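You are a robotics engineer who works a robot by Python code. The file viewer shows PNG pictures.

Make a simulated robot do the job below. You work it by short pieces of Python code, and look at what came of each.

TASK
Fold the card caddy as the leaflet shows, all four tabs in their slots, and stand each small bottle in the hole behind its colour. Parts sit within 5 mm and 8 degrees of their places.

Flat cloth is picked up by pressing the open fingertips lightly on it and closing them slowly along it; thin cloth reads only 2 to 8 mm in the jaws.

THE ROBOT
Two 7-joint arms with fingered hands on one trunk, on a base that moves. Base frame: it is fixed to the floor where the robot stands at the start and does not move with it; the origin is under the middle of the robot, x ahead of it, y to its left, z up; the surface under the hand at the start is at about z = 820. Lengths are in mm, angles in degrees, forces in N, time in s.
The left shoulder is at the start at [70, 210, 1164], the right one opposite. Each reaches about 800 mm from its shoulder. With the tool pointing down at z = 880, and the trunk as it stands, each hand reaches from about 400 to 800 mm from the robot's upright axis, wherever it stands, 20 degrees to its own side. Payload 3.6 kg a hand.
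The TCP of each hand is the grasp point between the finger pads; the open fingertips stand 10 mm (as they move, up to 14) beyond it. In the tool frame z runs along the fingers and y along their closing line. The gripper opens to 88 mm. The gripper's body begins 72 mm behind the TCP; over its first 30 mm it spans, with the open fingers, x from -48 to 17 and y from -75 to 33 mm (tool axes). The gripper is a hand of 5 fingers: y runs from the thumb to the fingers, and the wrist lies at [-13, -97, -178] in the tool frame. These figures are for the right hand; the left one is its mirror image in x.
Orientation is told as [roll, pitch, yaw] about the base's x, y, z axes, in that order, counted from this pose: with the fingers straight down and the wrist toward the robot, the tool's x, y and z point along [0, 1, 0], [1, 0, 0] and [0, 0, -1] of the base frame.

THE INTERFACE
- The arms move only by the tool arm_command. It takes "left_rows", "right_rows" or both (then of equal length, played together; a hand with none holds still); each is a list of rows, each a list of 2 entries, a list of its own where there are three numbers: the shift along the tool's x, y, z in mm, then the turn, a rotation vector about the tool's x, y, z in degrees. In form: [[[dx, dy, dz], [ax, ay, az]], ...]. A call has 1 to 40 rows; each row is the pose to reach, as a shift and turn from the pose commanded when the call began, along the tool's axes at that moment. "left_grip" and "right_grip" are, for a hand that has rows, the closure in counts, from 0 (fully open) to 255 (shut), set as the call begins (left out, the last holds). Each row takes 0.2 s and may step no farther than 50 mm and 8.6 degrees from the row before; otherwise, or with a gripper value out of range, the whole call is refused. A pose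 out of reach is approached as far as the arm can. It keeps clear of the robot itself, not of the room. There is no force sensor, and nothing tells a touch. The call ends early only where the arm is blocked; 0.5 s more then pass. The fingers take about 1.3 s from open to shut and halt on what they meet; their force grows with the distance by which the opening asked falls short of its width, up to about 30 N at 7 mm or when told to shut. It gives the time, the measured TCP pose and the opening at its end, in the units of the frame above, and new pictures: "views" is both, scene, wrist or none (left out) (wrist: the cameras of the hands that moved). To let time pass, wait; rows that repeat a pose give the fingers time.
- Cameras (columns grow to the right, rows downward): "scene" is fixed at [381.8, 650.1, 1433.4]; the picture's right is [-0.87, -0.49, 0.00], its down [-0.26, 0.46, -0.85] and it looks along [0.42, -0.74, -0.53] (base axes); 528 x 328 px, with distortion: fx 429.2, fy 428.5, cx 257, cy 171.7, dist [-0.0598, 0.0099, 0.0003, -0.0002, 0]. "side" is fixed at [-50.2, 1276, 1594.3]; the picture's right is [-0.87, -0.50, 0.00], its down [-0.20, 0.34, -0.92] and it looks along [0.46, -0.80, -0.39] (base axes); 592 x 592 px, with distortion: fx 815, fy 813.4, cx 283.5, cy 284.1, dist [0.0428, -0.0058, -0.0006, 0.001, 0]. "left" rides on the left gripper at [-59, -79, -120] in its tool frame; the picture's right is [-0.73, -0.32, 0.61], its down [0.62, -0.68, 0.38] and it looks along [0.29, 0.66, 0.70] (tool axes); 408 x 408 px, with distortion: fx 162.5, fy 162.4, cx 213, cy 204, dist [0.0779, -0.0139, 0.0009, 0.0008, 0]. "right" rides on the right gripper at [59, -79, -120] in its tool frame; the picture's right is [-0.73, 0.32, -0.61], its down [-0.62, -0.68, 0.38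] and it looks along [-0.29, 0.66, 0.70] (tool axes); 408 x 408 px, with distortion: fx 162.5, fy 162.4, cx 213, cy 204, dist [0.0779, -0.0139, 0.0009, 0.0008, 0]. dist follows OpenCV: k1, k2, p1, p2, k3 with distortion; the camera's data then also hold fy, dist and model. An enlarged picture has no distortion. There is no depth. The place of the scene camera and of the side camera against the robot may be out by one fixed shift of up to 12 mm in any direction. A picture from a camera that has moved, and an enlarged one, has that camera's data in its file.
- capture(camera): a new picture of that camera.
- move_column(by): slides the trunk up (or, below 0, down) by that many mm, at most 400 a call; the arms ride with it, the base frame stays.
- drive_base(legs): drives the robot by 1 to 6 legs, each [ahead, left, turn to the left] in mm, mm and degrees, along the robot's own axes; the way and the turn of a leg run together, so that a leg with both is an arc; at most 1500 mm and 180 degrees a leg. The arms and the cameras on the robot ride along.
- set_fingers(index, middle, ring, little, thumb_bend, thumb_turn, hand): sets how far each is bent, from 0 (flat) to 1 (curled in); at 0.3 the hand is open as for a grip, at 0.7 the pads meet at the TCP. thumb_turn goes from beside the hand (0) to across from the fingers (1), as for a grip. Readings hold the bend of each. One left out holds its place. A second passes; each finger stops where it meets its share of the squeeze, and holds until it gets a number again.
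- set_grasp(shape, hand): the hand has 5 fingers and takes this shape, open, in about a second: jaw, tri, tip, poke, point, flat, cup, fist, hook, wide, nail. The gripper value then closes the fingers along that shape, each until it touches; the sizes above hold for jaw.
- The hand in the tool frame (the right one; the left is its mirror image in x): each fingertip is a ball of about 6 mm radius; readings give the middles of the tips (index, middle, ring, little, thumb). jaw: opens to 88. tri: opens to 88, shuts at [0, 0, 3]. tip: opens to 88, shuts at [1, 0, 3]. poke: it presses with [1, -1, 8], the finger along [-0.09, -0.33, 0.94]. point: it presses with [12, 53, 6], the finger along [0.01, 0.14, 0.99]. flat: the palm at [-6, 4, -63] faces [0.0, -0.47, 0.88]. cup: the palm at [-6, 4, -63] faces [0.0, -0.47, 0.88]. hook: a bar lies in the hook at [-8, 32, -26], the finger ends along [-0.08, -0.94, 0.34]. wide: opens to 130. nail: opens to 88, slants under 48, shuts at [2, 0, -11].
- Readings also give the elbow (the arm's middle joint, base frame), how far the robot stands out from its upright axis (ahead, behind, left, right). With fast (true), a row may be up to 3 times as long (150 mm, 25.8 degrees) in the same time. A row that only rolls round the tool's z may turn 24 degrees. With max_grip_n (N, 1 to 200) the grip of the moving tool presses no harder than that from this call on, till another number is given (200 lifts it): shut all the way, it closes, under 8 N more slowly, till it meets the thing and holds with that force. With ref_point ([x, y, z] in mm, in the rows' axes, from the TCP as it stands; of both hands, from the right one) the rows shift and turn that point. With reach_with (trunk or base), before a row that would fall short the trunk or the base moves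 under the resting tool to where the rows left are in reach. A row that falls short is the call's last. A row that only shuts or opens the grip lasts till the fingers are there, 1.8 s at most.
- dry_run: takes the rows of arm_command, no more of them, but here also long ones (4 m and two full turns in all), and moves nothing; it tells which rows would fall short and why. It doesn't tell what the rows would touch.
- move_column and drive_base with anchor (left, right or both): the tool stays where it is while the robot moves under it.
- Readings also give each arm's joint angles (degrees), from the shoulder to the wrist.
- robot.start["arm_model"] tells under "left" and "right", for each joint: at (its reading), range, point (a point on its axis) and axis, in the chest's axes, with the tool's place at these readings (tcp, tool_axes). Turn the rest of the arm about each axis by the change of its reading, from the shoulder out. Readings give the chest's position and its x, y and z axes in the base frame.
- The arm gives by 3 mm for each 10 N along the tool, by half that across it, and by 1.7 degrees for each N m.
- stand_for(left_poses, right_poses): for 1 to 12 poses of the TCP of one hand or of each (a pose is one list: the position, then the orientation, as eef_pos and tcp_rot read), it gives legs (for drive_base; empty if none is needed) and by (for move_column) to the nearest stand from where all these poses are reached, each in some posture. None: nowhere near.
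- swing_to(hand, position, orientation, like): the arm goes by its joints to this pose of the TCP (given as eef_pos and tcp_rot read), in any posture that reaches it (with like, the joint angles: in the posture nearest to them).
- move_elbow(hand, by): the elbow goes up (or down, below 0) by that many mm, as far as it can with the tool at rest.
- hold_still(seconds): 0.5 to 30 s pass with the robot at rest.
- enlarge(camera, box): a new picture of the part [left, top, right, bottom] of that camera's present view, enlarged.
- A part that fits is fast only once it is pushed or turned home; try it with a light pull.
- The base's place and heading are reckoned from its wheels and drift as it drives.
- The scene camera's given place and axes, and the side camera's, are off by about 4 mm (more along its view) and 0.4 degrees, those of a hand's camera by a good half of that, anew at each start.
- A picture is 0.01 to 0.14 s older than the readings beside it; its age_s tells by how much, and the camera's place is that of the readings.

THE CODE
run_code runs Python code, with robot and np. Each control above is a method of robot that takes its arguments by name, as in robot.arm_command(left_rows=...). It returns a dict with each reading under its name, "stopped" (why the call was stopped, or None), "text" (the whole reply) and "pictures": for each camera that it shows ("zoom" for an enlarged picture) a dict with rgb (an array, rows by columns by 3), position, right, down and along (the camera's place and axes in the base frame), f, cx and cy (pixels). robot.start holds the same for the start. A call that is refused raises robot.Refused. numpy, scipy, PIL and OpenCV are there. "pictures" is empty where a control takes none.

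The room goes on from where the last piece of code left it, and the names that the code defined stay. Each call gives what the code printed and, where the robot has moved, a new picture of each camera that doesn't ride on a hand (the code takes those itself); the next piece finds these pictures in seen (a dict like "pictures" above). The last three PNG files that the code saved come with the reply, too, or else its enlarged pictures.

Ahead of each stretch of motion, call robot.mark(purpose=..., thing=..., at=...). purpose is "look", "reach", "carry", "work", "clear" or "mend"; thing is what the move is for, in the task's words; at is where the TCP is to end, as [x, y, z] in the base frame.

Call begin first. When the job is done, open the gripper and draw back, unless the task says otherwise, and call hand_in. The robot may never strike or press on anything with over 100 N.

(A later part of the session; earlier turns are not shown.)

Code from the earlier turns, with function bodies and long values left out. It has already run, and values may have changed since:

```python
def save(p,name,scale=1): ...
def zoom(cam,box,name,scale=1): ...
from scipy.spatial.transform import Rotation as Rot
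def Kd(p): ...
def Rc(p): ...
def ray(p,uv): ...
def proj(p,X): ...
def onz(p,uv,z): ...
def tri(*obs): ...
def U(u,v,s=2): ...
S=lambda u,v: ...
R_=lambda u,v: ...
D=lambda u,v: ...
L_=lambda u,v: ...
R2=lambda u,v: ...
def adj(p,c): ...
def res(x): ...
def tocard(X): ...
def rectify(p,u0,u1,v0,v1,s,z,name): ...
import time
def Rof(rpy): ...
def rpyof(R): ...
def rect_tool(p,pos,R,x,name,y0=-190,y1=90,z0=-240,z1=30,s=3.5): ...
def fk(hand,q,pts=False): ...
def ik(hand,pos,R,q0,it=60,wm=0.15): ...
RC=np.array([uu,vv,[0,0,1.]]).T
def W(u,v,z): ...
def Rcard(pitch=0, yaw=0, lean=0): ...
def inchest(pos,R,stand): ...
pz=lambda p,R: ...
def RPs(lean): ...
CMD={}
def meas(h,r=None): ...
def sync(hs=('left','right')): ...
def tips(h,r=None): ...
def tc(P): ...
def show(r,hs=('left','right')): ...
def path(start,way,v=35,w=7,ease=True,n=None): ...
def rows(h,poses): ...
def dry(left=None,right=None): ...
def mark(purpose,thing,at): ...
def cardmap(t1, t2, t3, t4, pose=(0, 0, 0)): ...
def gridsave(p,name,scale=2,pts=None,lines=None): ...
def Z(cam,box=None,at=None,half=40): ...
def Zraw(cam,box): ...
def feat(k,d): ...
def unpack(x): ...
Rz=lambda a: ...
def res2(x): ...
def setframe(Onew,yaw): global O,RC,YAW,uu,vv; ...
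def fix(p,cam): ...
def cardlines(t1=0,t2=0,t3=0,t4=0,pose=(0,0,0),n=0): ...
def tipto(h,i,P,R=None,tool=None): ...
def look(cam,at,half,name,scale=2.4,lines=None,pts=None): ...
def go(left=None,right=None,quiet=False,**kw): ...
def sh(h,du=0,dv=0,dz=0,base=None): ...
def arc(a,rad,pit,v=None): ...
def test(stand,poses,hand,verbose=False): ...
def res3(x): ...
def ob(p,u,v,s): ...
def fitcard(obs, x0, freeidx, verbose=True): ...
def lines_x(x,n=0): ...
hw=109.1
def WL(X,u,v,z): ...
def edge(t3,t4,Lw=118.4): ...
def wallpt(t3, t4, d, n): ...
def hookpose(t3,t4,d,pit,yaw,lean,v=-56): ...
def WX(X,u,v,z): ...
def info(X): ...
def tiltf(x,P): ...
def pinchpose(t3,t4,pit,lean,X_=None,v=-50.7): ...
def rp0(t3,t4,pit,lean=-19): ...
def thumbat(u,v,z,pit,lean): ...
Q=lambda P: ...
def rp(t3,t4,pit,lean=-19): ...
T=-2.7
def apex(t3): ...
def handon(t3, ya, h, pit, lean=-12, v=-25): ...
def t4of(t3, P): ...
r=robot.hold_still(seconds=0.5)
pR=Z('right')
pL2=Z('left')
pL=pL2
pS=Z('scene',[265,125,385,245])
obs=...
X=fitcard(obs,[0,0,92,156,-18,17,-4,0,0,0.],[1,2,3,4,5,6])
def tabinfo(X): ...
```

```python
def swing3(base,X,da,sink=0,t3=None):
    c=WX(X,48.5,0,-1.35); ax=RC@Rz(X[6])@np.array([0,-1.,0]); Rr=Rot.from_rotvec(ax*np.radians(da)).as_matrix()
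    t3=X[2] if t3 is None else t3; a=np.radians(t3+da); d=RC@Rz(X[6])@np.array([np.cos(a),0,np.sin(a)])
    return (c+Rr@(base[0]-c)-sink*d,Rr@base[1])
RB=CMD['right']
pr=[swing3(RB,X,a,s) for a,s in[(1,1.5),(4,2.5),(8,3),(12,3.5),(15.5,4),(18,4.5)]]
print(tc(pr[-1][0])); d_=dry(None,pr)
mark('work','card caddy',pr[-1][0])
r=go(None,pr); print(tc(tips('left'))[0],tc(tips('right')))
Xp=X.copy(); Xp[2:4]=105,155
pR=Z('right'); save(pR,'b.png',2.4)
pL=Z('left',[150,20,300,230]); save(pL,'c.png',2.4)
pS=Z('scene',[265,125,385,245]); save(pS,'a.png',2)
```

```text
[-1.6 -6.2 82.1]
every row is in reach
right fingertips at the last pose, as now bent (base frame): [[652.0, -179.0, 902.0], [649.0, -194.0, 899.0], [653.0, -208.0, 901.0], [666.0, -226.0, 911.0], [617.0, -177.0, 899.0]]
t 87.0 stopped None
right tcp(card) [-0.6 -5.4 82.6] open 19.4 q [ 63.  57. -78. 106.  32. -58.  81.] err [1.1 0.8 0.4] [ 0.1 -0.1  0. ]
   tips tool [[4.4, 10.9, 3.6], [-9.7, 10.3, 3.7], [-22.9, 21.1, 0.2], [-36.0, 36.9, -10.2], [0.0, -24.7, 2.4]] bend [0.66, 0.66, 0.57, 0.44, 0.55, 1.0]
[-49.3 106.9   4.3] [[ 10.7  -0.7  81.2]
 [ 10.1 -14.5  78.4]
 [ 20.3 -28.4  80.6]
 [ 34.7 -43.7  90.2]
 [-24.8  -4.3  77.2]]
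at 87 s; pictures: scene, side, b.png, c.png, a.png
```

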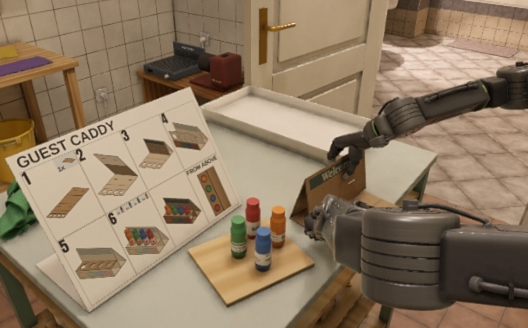

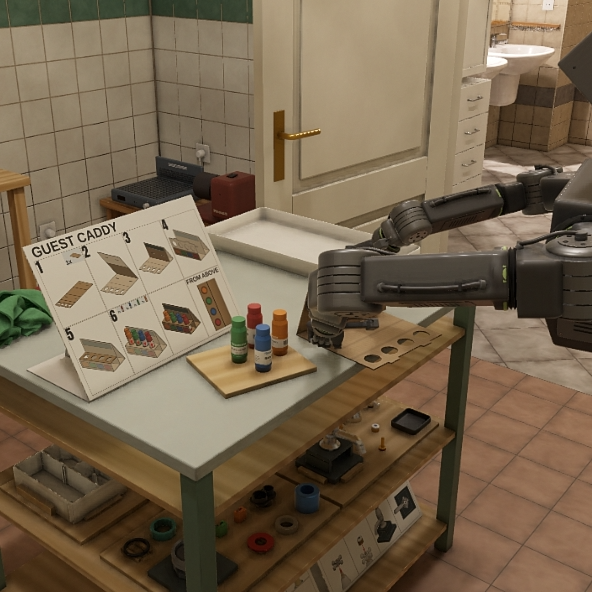

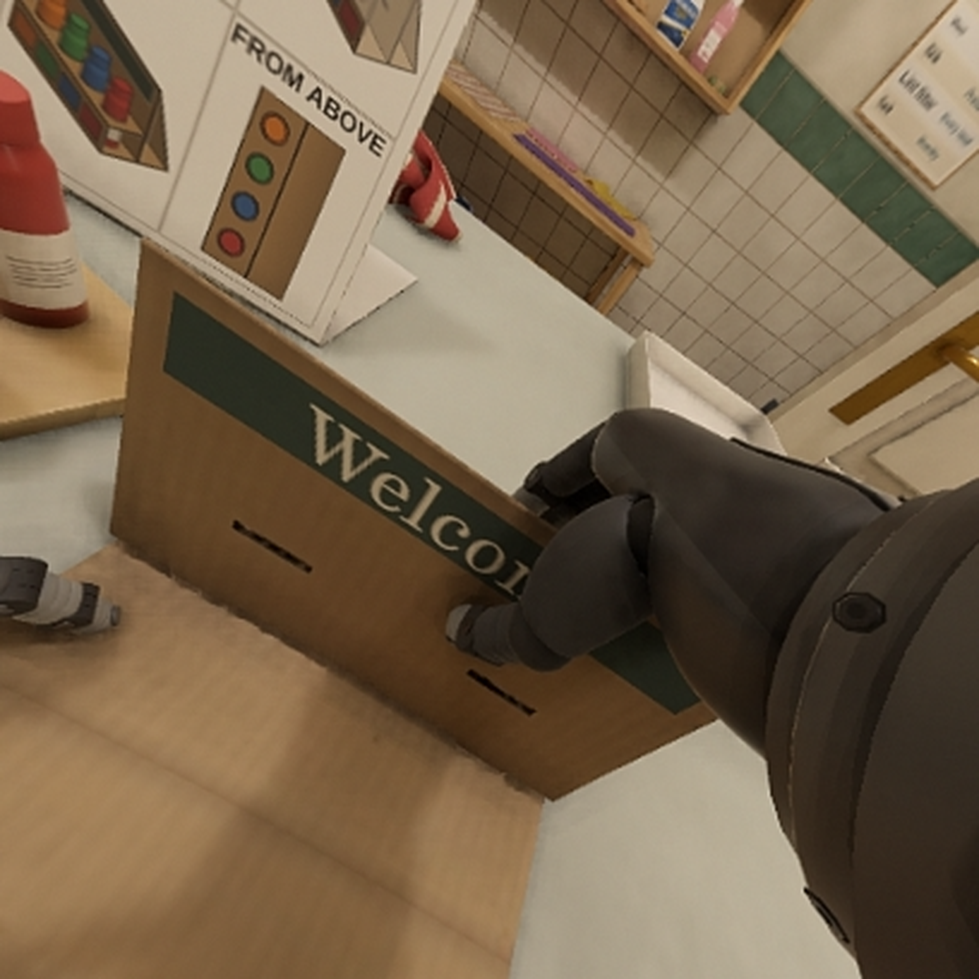

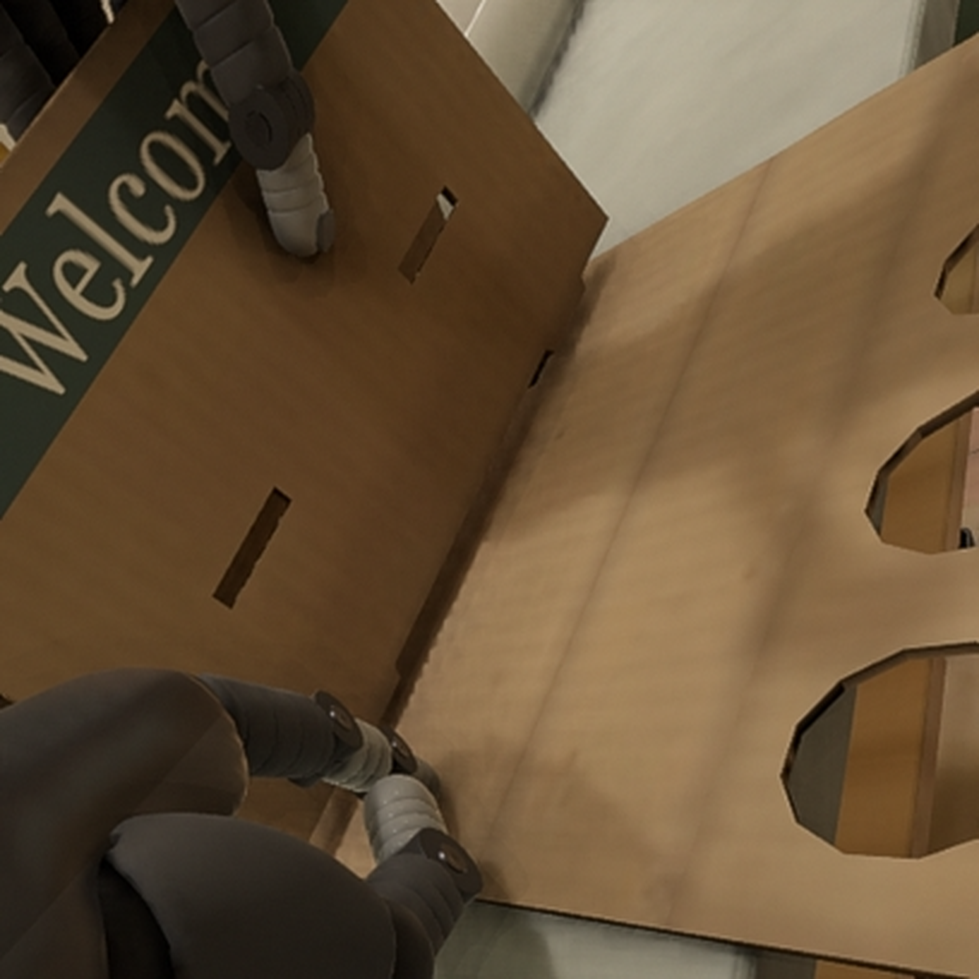

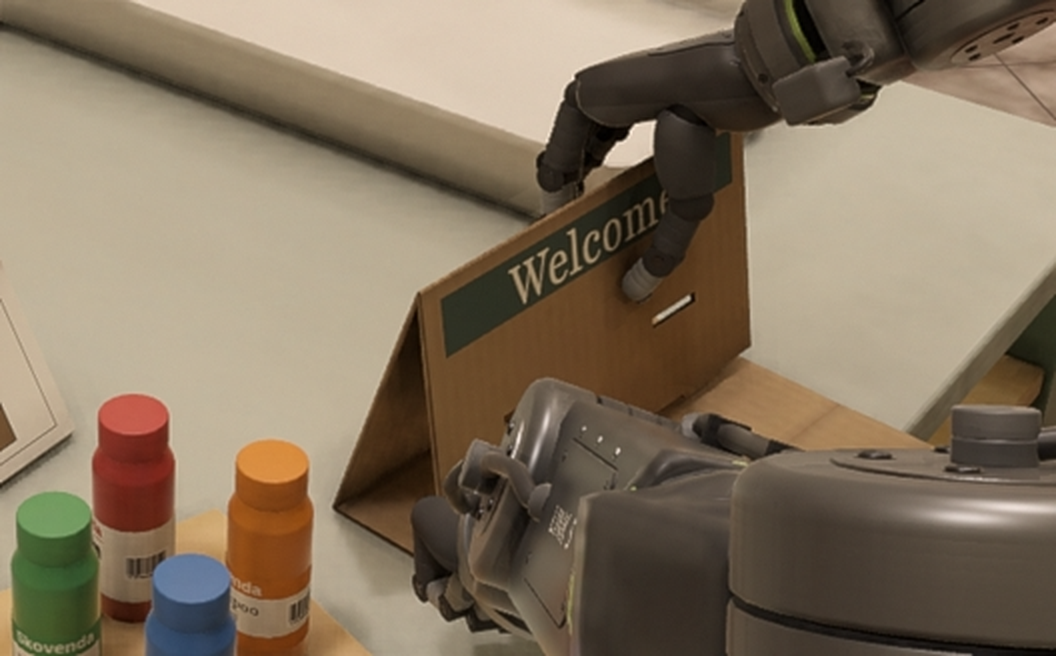

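```python
oL=[(*ob(pL,608,218,2.4),(297.9,-hw,T)),(*ob(pL,447,187,2.4),(253,-67.7,T)),(*ob(pL,460,201,2.4),(257.8,-67.7,T)),(*ob(pL,399,270,2.4),(253,-35.9,T)),(*ob(pL,413,284,2.4),(257.8,-35.9,T)),(*ob(pL,275,486,2.4),(253,35.9,T)),(*ob(pL,292,500,2.4),(257.8,35.9,T)),(*ob(pL,213,597,2.4),(253,67.7,T)),(*ob(pL,232,609,2.4),(257.8,67.7,T)),
(*ob(pL,554,351,2.4),(-2.4,-85.7)),(*ob(pL,536,387,2.4),(-2.4,-53.9)),(*ob(pL,773,158,2.4),(-59,-hw)),(*ob(pL,472,902,2.4),(-59,hw)),(*ob(pL,668,927,2.4),(-104.9,hw)),(*ob(pL,945,55,2.4),(-104.9,-hw)),(*ob(pL,401,676,2.4),(301.3,56.5,T))]
oR=[(*ob(pR,142,239,2.4),(179.6,hw,T)),(*ob(pR,552,800,2.4),(297.9,-hw,T)),(*ob(pR,110,533,2.4),(297.9,hw,T)),(*ob(pR,273,546,2.4),(255.4,51.8,T)),(*ob(pR,502,692,2.4),(255.4,-51.8,T)),(*ob(pR,510,962,2.4),(-59,-hw))]
oS=[(*ob(pS,334,508,2),(48.5,hw)),(*ob(pS,751,346,2),(297.9,-hw,T)),(*ob(pS,674,310,2),(255.4,-51.8,T)),(*ob(pS,421,293,2),(179.6,hw,T)),(*ob(pS,838,403,2),(-59,-hw))]
x0=[0,0,105,153,-22,16,-5,0,0,0.]
for nm,o_,fr in(('L',oL,[2,3,4,5,6,7,8,9]),('L',oL,[2,3,4,5,6,8]),('all',oL+oR+oS,[2,3,4,5,6])):
    X=fitcard(o_,x0,fr); tabinfo(X)
info(X)
p1=look('left',WX(X,0,-70,3),34,'a.png'); p2=look('right',WX(X,-8,-70,3),40,'b.png'); p3=look('scene',WX(X,0,-70,3),18,'c.png')
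```

```text
t1,t2,t3,t4,u,v,yaw,tilt,dz [  0.    0.  105.9 151.9 -21.3  15.2  -4.6   0.3  -0.1   0.1] res mm [ 0.2  0.6  0.4  0.3  0.2  0.2  0.3  0.1  0.2 11.9  1.4  3.   1.9  0.5  4.   0.8]
tab tip (local u,z) [-13.2   5.6] radius about c3 62.05945017879385
t1,t2,t3,t4,u,v,yaw,tilt,dz [  0.    0.  105.7 151.7 -21.2  15.   -4.6   0.    0.2   0. ] res mm [ 0.3  0.7  0.5  0.4  0.3  0.3  0.3  0.2  0.3 12.   1.3  2.9  2.   0.3  3.9  1. ]
tab tip (local u,z) [-13.5   5.9] radius about c3 62.40377734418348
t1,t2,t3,t4,u,v,yaw,tilt,dz [  0.    0.  105.7 152.5 -20.9  15.   -5.    0.    0.    0. ] res mm [ 1.2  1.3  1.4  1.3  1.3  1.   0.9  0.7  0.9 12.   1.4  2.8  2.4  0.9  4.2  0.9  0.2  2.5  1.6  1.5  1.2  1.4  4.2  3.3  3.1  3.3  2.6]
tab tip (local u,z) [-11.8   5.5] radius about c3 60.65600838663649
edge [-35.3 -38.    8.6] c4 [-13.9 -39.8 124.4] c3 [ 36.9 119.5   0. ] [ 18.  -97.9   0. ] c2 [-70.2 128.8   0. ] [-89.1 -88.6   0. ]
left tip on base [-36.3  89.1   4.3] right tcp on wall [219.  -18.6  16.1] tips [array([218.1, -12.9,  26.9]), array([220.7, -26.7,  28.1]), array([216.3, -39.7,  38.8]), array([229.2, -19.5,  -6.5])]
at 87 s; pictures: a.png, b.png, c.png
```

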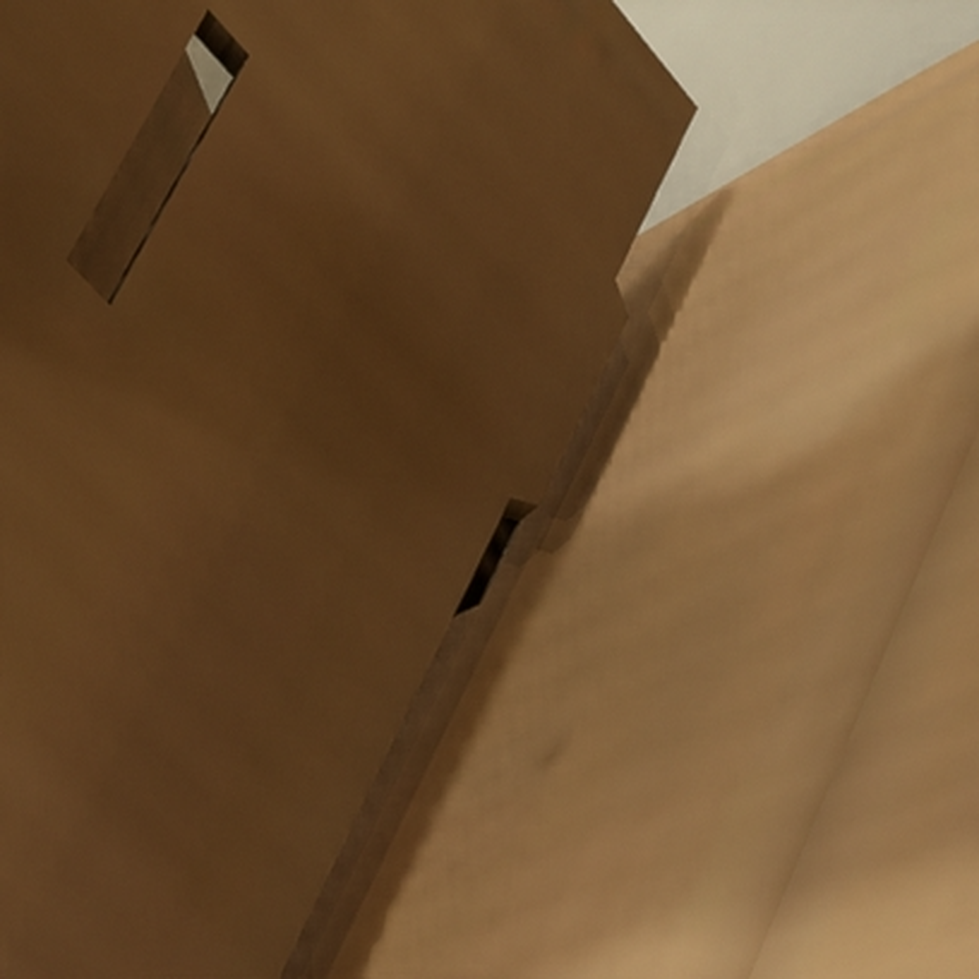

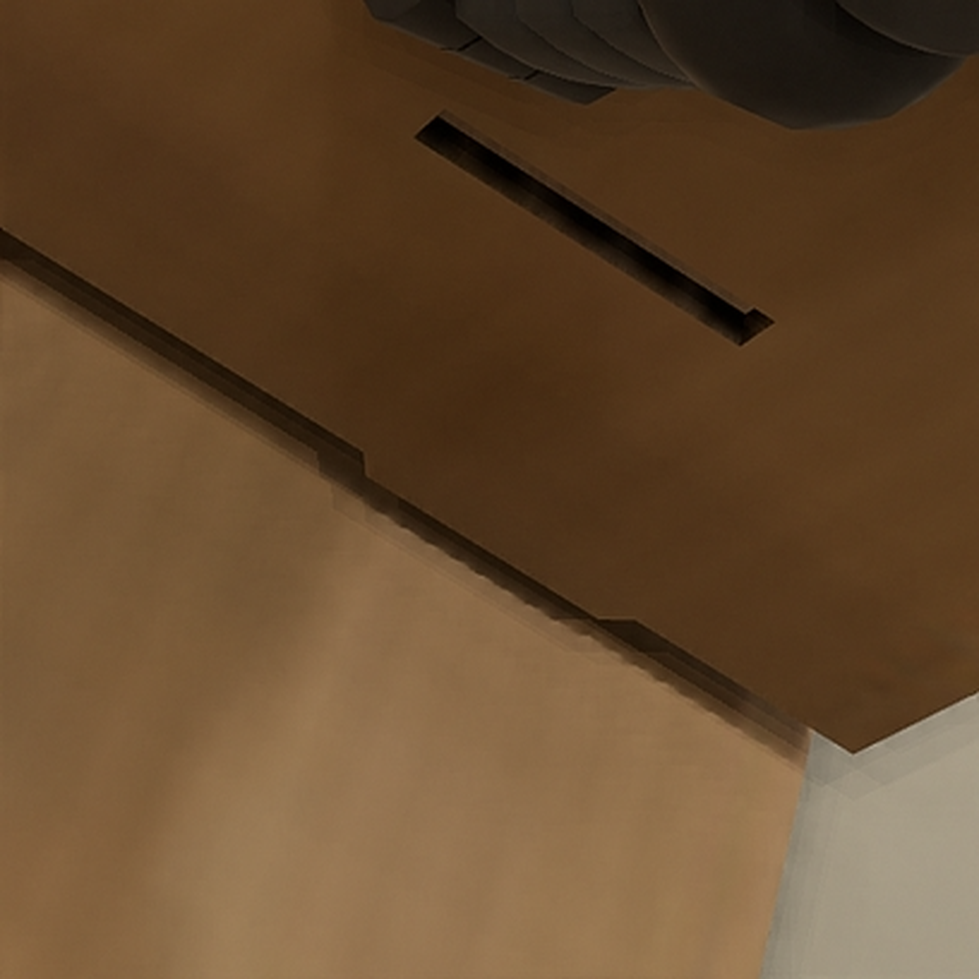

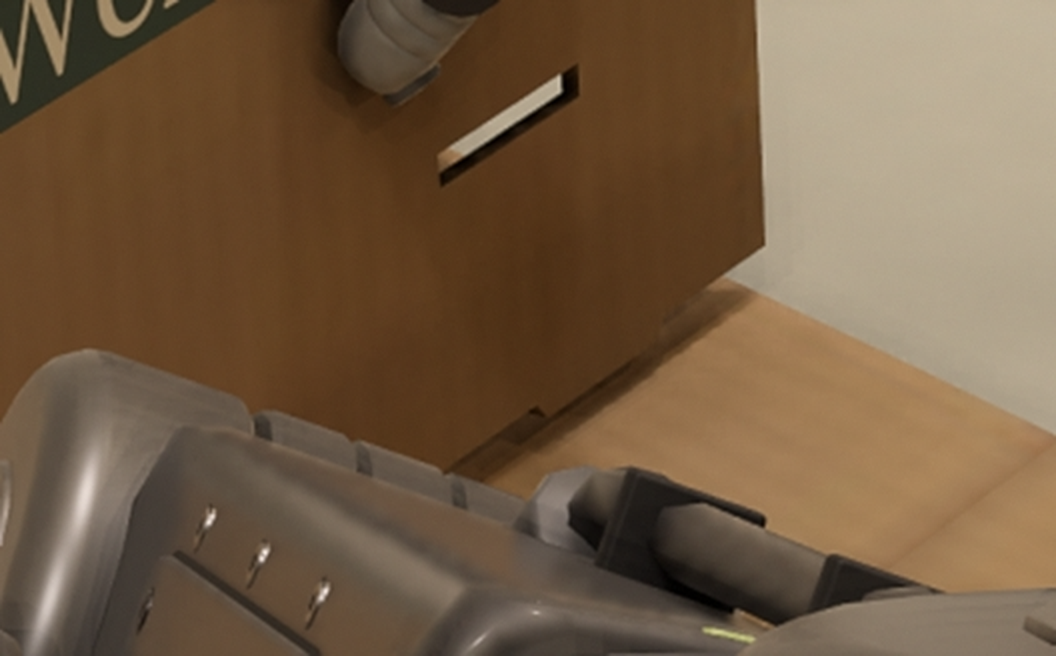

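```python
RB=CMD['right']
pr=[swing3(RB,X,a,s) for a,s in[(3,0.3),(5.5,0.8),(6.5,1.5)]]
mark('work','card caddy',pr[-1][0])
r=go(None,pr)
RB=CMD['right']
r=go(None,[sh('right',dz=-0.5),sh('right',dz=-1),sh('right',dz=-1.5),sh('right',dz=-1.5),sh('right',dz=-1.5)],right_grip=207); print(tc(tips('left'))[0],tc(tips('right')))
time.sleep(0.6)
p1=look('left',WX(X,0,-70,3),34,'a.png'); p2=look('right',WX(X,-8,-70,3),40,'b.png')
pS=Z('scene',[265,125,385,245]); save(pS,'c.png',2)
```

```text
t 88.0 stopped None
right tcp(card) [-7.9 -4.9 78.5] open 19.4 q [ 59.  58. -78. 111.  20. -59.  88.] err [2.4 0.6 1.4] [ 0.  -0.3  0.2]
   tips tool [[5.3, 11.1, 4.3], [-10.1, 10.9, 4.6], [-22.9, 21.1, 0.2], [-36.0, 36.9, -10.2], [0.0, -24.7, 2.4]] bend [0.64, 0.65, 0.57, 0.44, 0.55, 1.0]
t 89.8 stopped None
right tcp(card) [-8.  -4.8 78. ] open 18.2 q [ 59.  58. -78. 110.  20. -59.  88.] err [2.3 0.7 2.4] [ 0.  -0.3  0.2]
   tips tool [[6.2, 10.7, 4.1], [-10.9, 10.0, 4.6], [-24.1, 18.7, 0.0], [-35.0, 30.8, -10.1], [1.4, -23.1, 2.3]] bend [0.65, 0.65, 0.6, 0.49, 0.55, 1.0]
[-49.4 107.5   4.5] [[  3.2   1.8  77.7]
 [  3.  -15.   74. ]
 [ 10.6 -29.   78.1]
 [ 20.2 -41.8  88.7]
 [-29.9  -2.5  70.5]]
at 90 s; pictures: scene, side, a.png, b.png, c.png
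```

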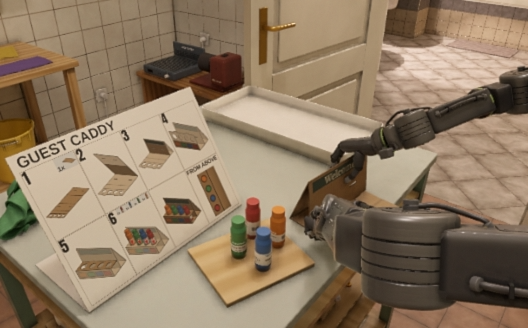

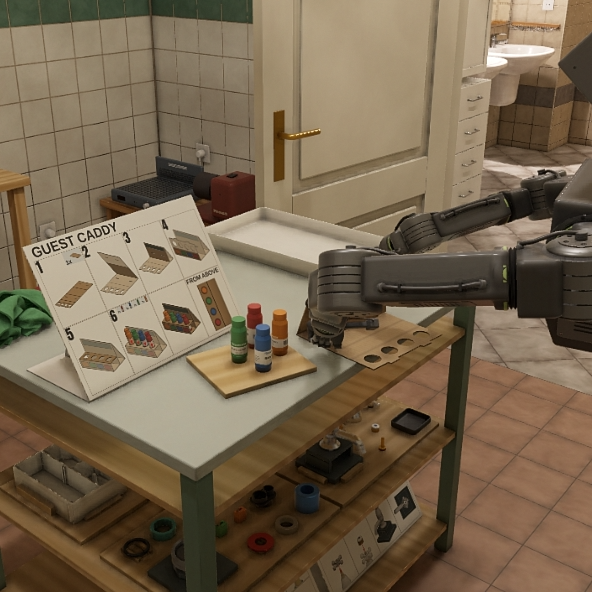

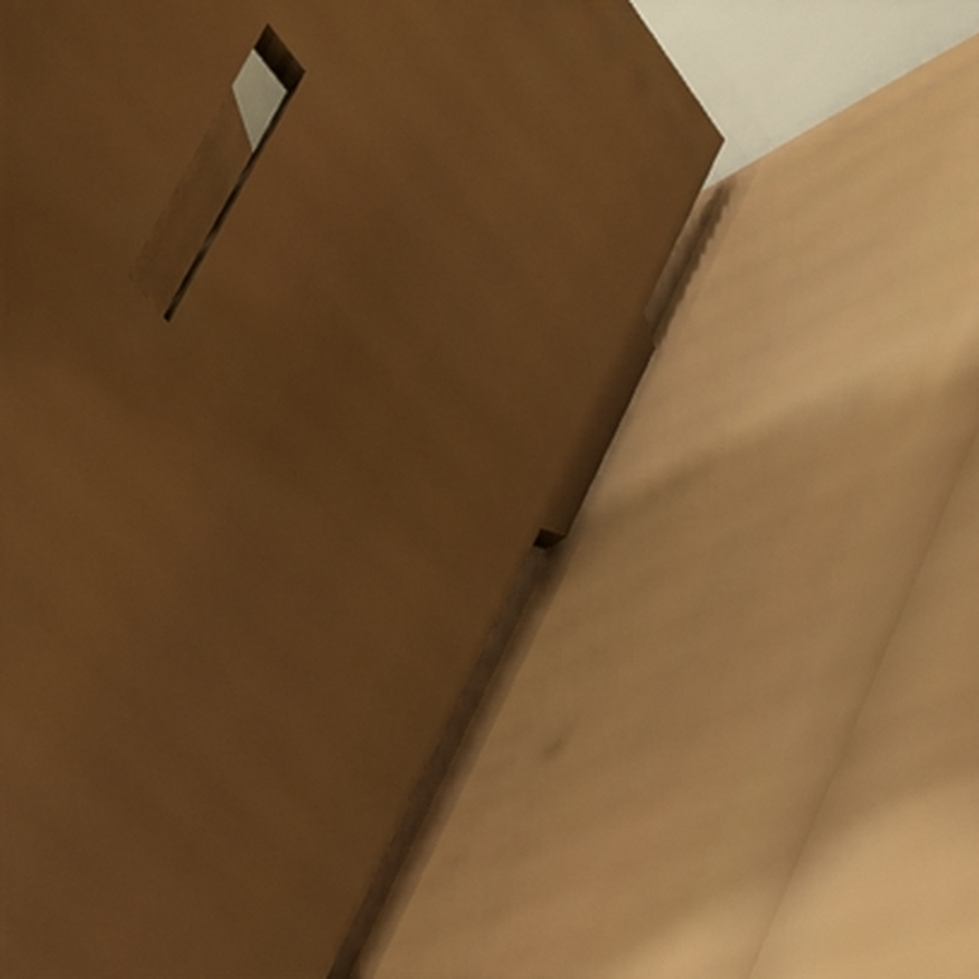

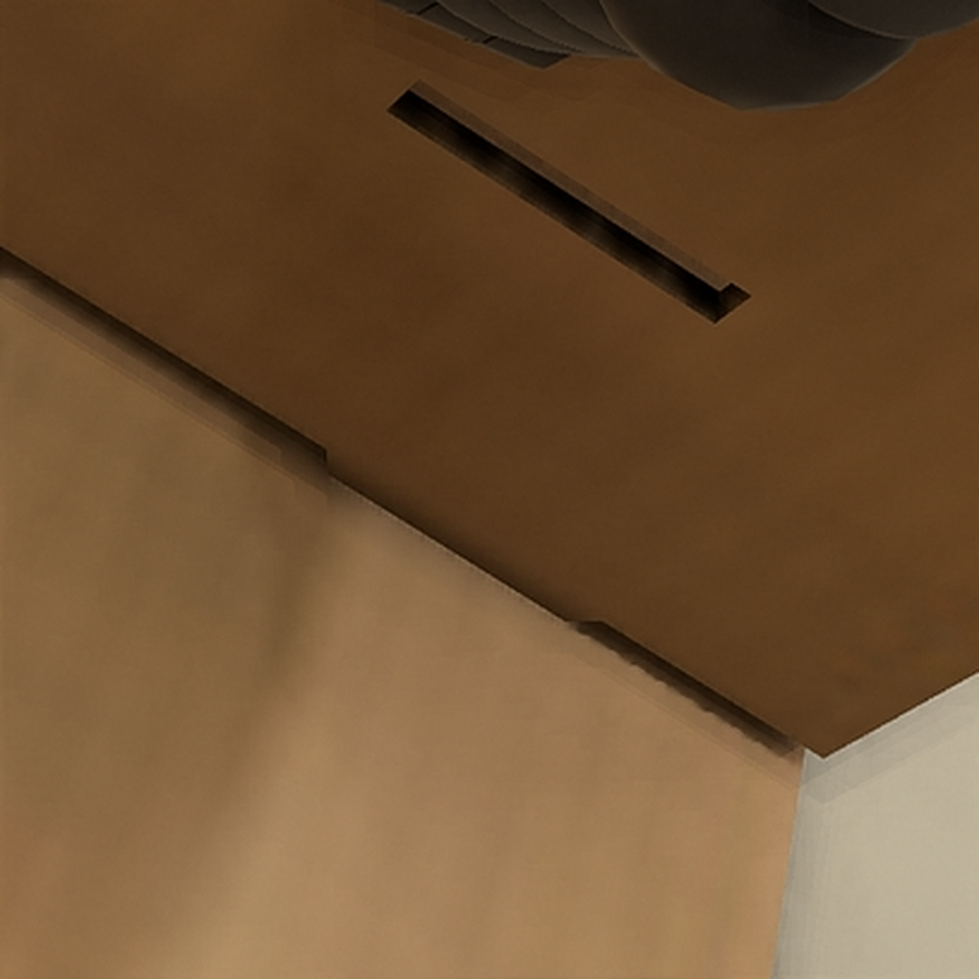

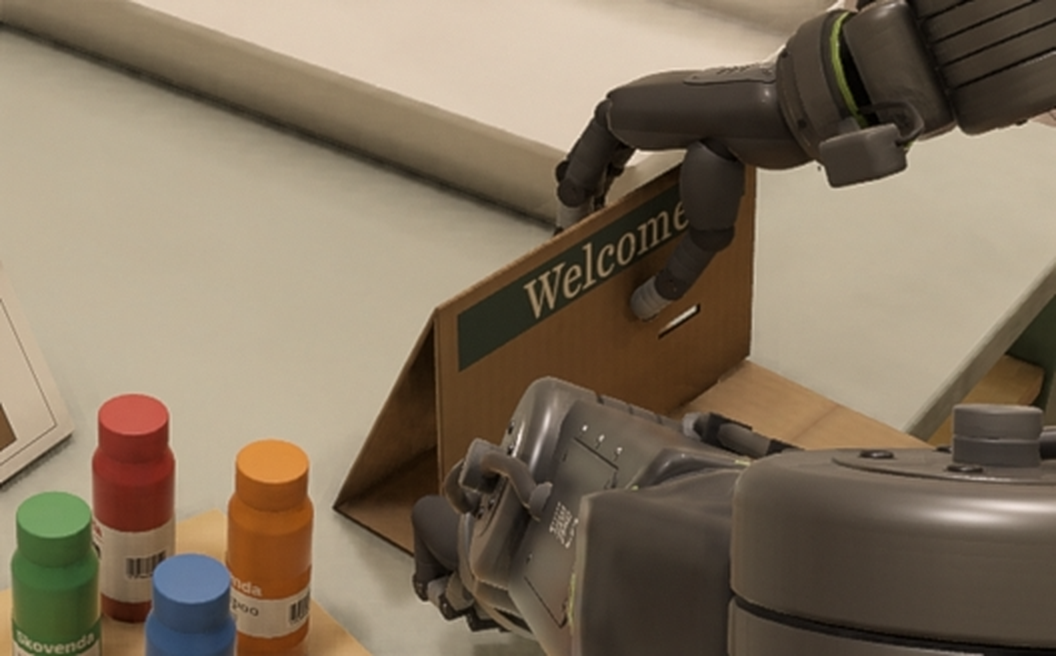

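```python
import inspect
foot=WX(X,-3,0,0)
pa=look('scene',WX(X,-3,10,20),60,'a.png')
pb=look('left',WX(X,-3,50,10),60,'b.png')
pc=look('right',WX(X,-3,0,10),90,'c.png')
```

```text
at 90 s; pictures: a.png, b.png, c.png
```

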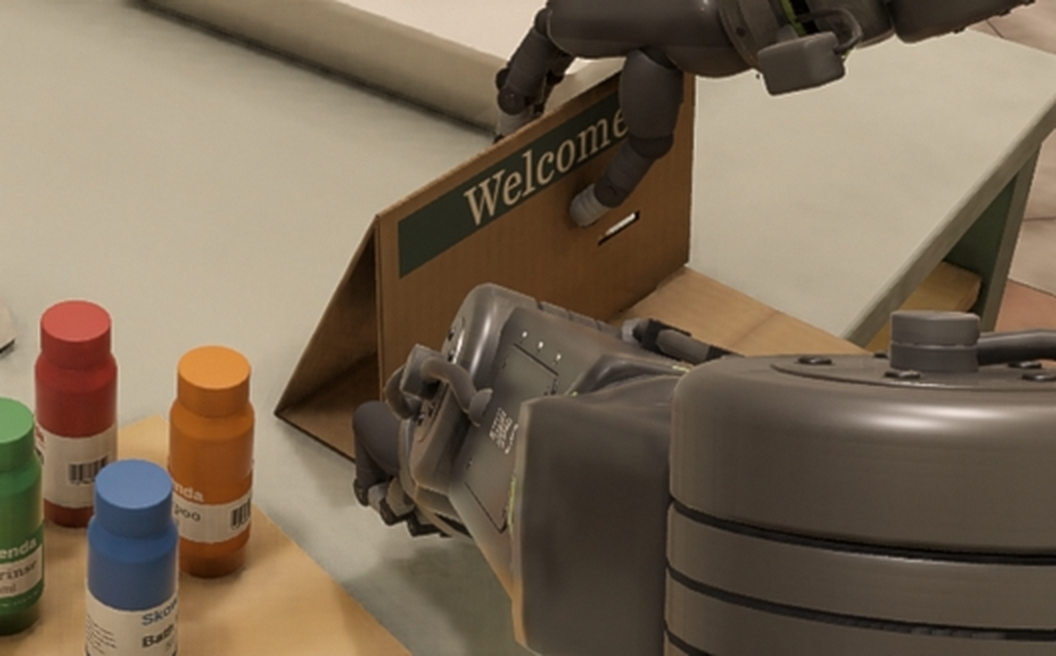

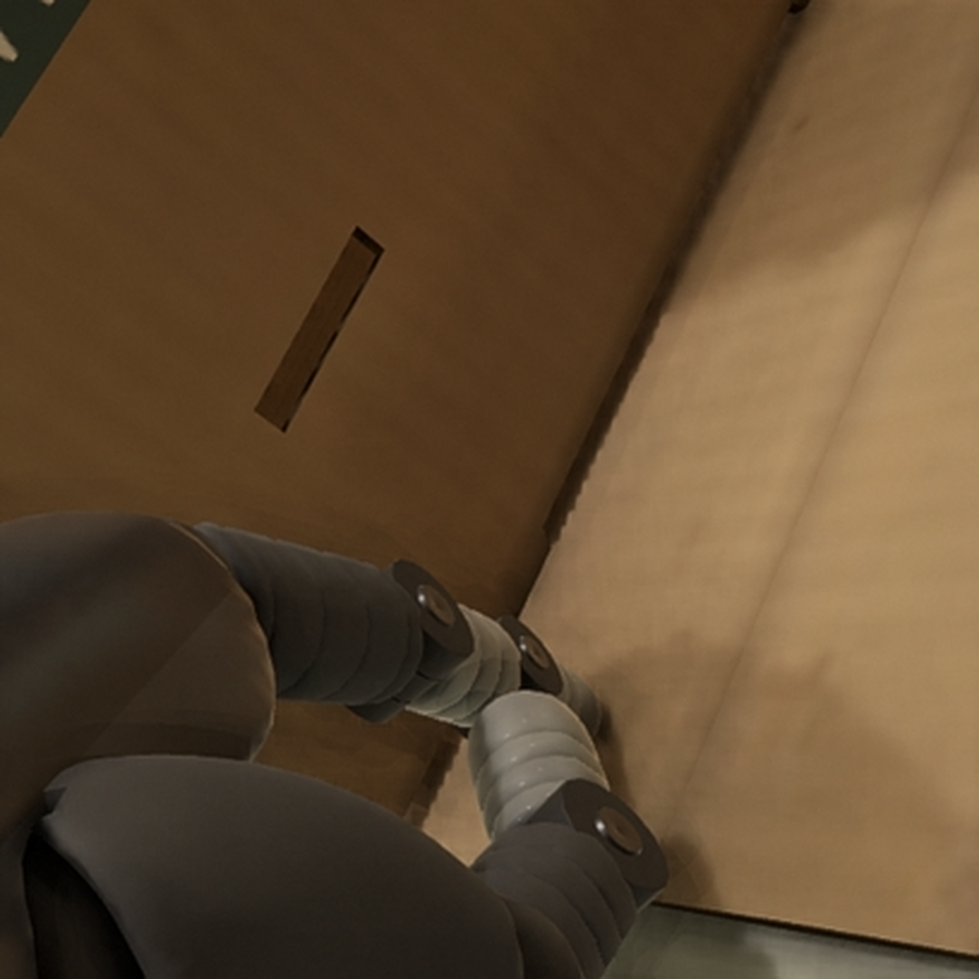

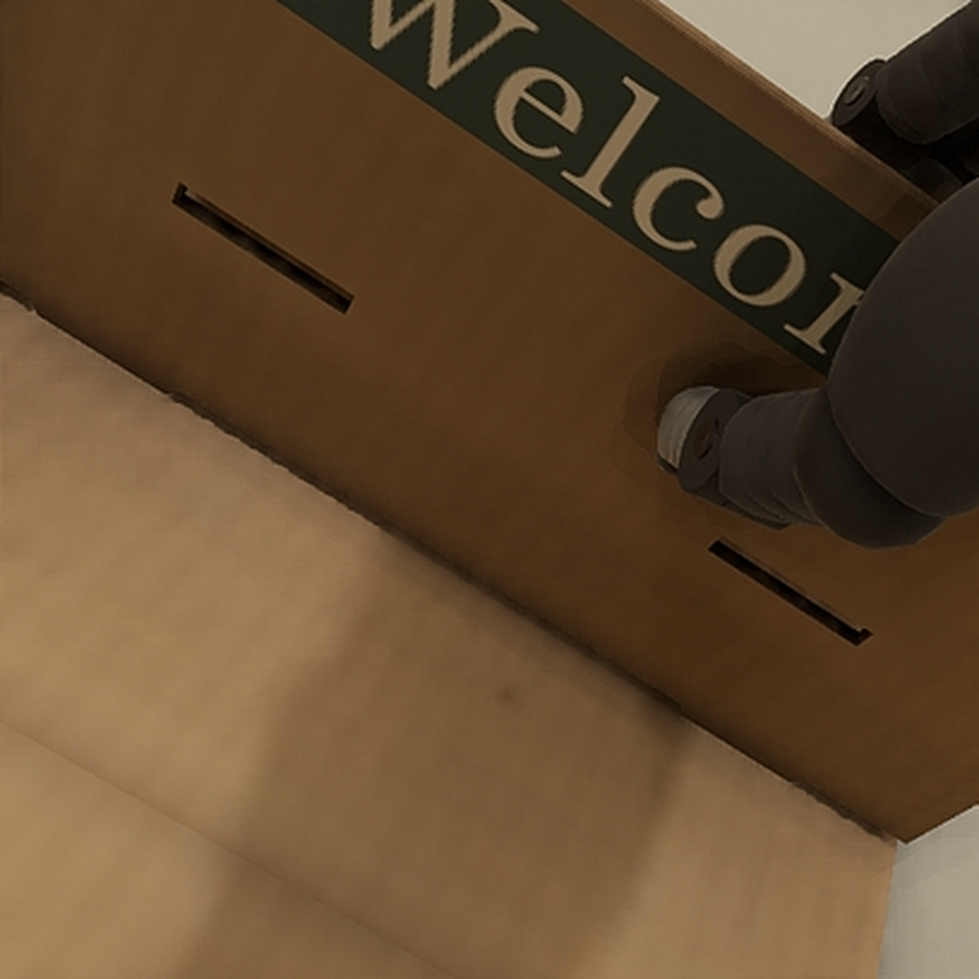

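```python
p0r=Z('right'); 
tgt=sh('right',0.8,0,0.8)
mark('work','caddy wall tabs into the base slots',tgt[0])
r=go(right=[tgt,tgt,tgt],right_grip=222)
print(r['right_opening'],r['right_fingertips'], tc(meas('right')[0]),tc(CMD['right'][0]))
pa=look('scene',WX(X,-3,10,20),60,'a.png')
pb=look('left',WX(X,-3,50,10),60,'b.png')
pc=look('right',WX(X,-3,0,10),90,'c.png')
```

```text
t 91.1 stopped None
right tcp(card) [-8.3 -5.6 77.6] open 9.2 q [ 59.  58. -78. 110.  20. -58.  88.] err [ 1.3 -0.1  1.2] [ 0.  -0.2  0.2]
   tips tool [[3.8, 5.3, 3.4], [-9.4, 4.7, 3.3], [-22.9, 12.7, -0.5], [-36.1, 26.5, -10.0], [1.3, -14.0, 0.7]] bend [0.7, 0.7, 0.64, 0.53, 0.6, 1.0]
9.2 [[3.8, 5.3, 3.4], [-9.4, 4.7, 3.3], [-22.9, 12.7, -0.5], [-36.1, 26.5, -10.0], [1.3, -14.0, 0.7]] [-8.3 -5.6 77.6] [-9.5 -5.5 76.4]
at 92 s; pictures: scene, side, a.png, b.png, c.png
```

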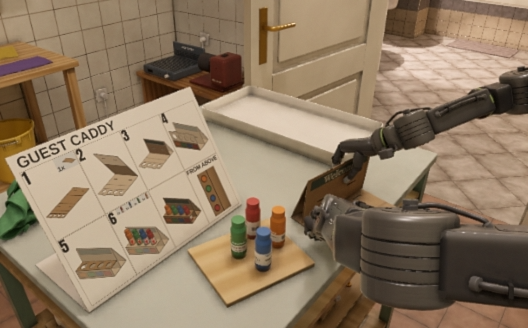

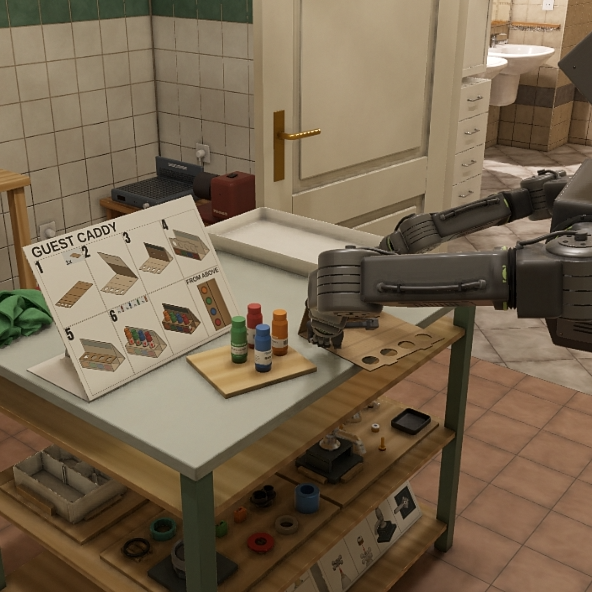

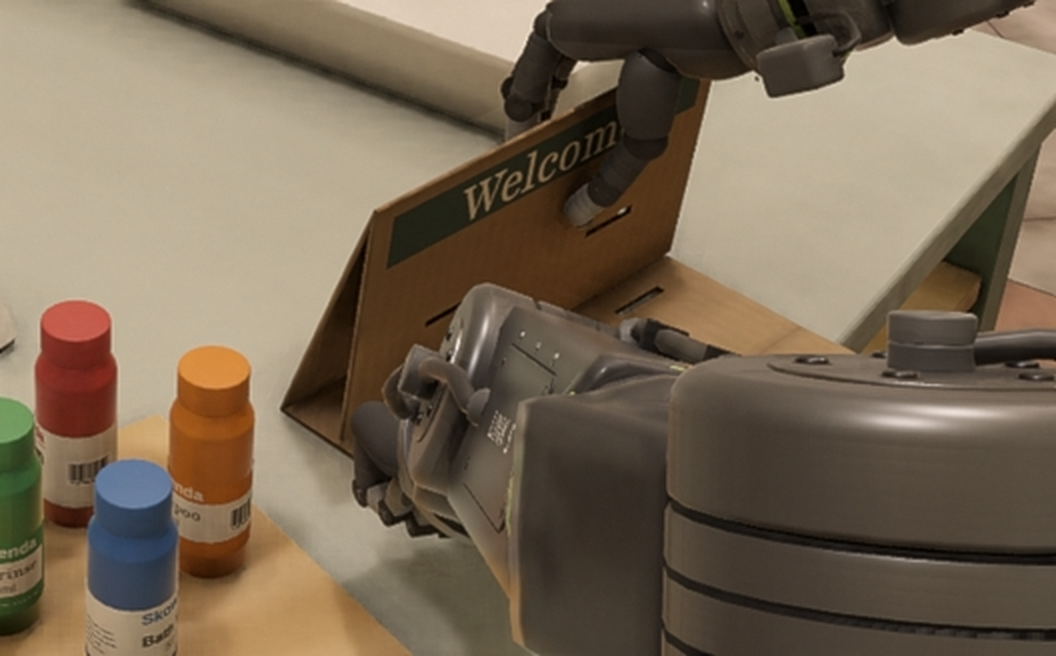

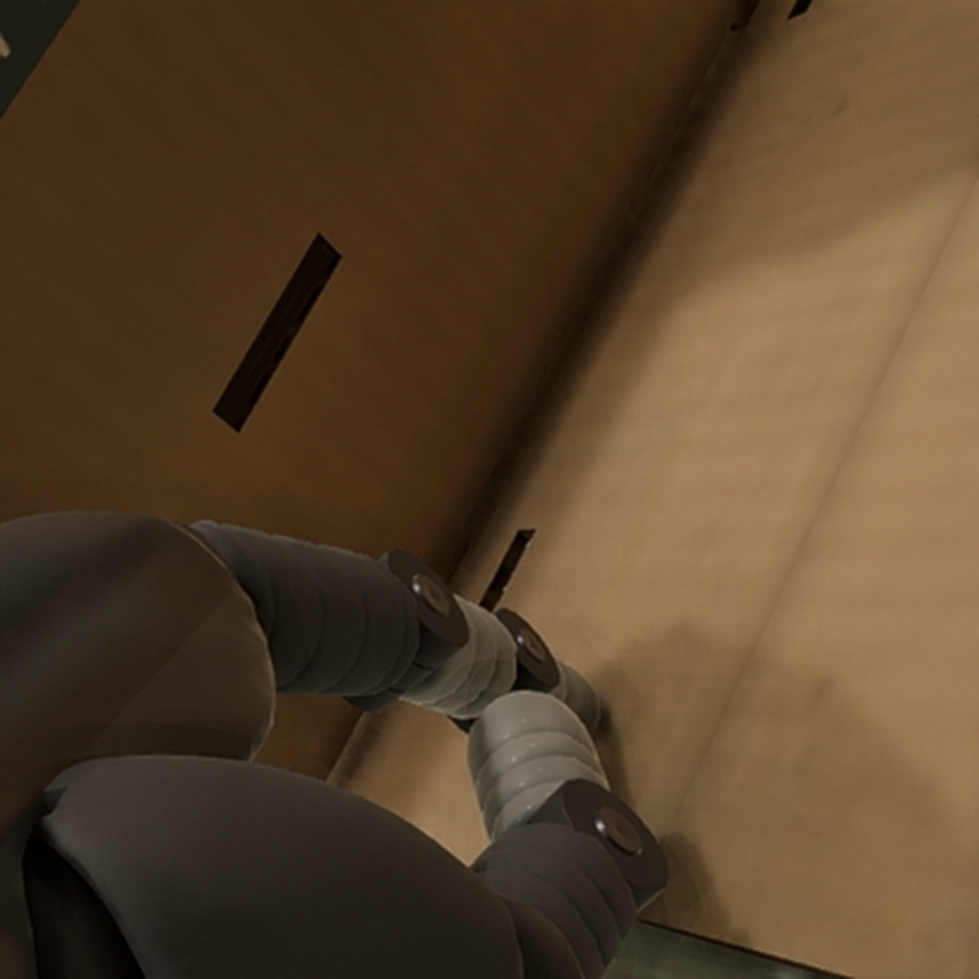

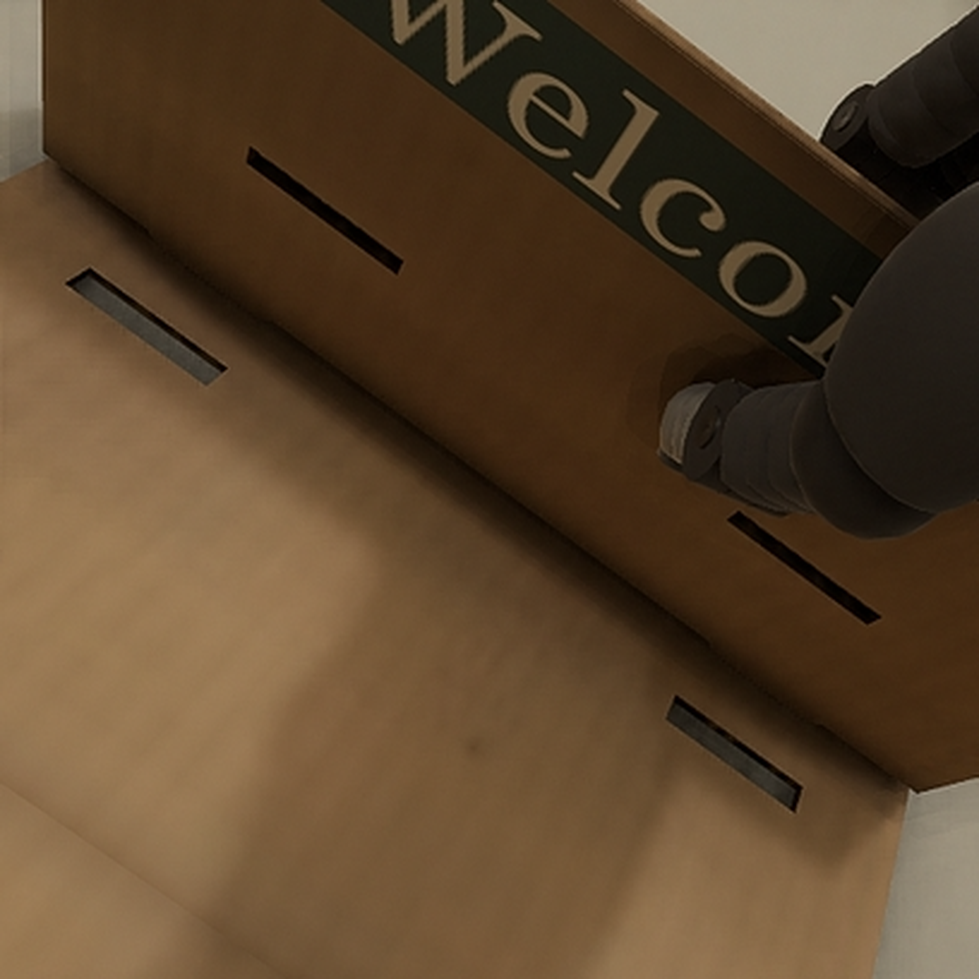

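```python
s=2.4
obs=[(*ob(pc,65,284,s),(-2.4,85.8)),(*ob(pc,90,267,s),(2.4,85.8)),(*ob(pc,229,369,s),(2.4,53.8)),(*ob(pc,206,386,s),(-2.4,53.8)),
(*ob(pc,666,716,s),(-2.4,-53.8)),(*ob(pc,676,695,s),(2.4,-53.8)),(*ob(pc,803,789,s),(2.4,-85.8)),(*ob(pc,796,813,s),(-2.4,-85.8)),
(*ob(pc,249,146,s),(253,67.8,T)),(*ob(pc,246,164,s),(257.8,67.8,T)),(*ob(pc,404,260,s),(253,35.8,T)),(*ob(pc,399,275,s),(257.8,35.8,T)),
(*ob(pc,737,511,s),(253,-35.8,T)),(*ob(pc,727,519,s),(257.8,-35.8,T)),(*ob(pc,882,617,s),(253,-67.8,T)),(*ob(pc,873,624,s),(257.8,-67.8,T)),
(*ob(pc,44,151,s),(297.9,hw,T)),(*ob(pc,917,792,s),(297.9,-hw,T))]
X1=fitcard(obs,X,[2,3,4,5,6,8]); tabinfo(X1)
X2=fitcard(obs,X,[2,3,4,5,6,7,8,9]); tabinfo(X2)
info(X2)
pa=look('scene',WX(X,20,100,40),35,'a.png')
pb=look('right',WX(X,5,70,0),36,'b.png')
pc2=look('right',WX(X,5,-80,0),36,'c.png')
```

```text
t1,t2,t3,t4,u,v,yaw,tilt,dz [  0.    0.  109.3 165.2 -27.6  16.6  -9.    0.    0.3   0. ] res mm [0.1 0.2 0.1 0.3 0.5 0.1 0.4 0.  0.2 0.4 0.1 0.3 0.4 0.1 0.3 0.8 0.3 0.2]
tab tip (local u,z) [14.8  0.9] radius about c3 33.78634352731003
t1,t2,t3,t4,u,v,yaw,tilt,dz [  0.    0.  109.6 165.3 -27.7  16.6  -9.   -0.4   1.2   0.2] res mm [0.2 0.2 0.1 0.3 0.5 0.1 0.4 0.  0.1 0.4 0.2 0.2 0.4 0.1 0.3 0.8 0.3 0.1]
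tab tip (local u,z) [14.9  0.7] radius about c3 33.70710722465976
edge [-20.3 -39.2   4.5] c4 [-31.8 -37.6 122. ] c3 [ 37.2 116.8   0.2] [  3.3 -98.7  -0. ] c2 [-69.  133.5   1.1] [-102.9  -82.     0.8]
left tip on base [-35.4  87.    3.7] right tcp on wall [225.6 -18.8  12.2] tips [array([227.3, -13.7,  17.2]), array([229.8, -26.6,  18.7]), array([227.4, -39.5,  28.2]), array([228.3, -19.2,  -1.6])]
at 92 s; pictures: a.png, b.png, c.png
```

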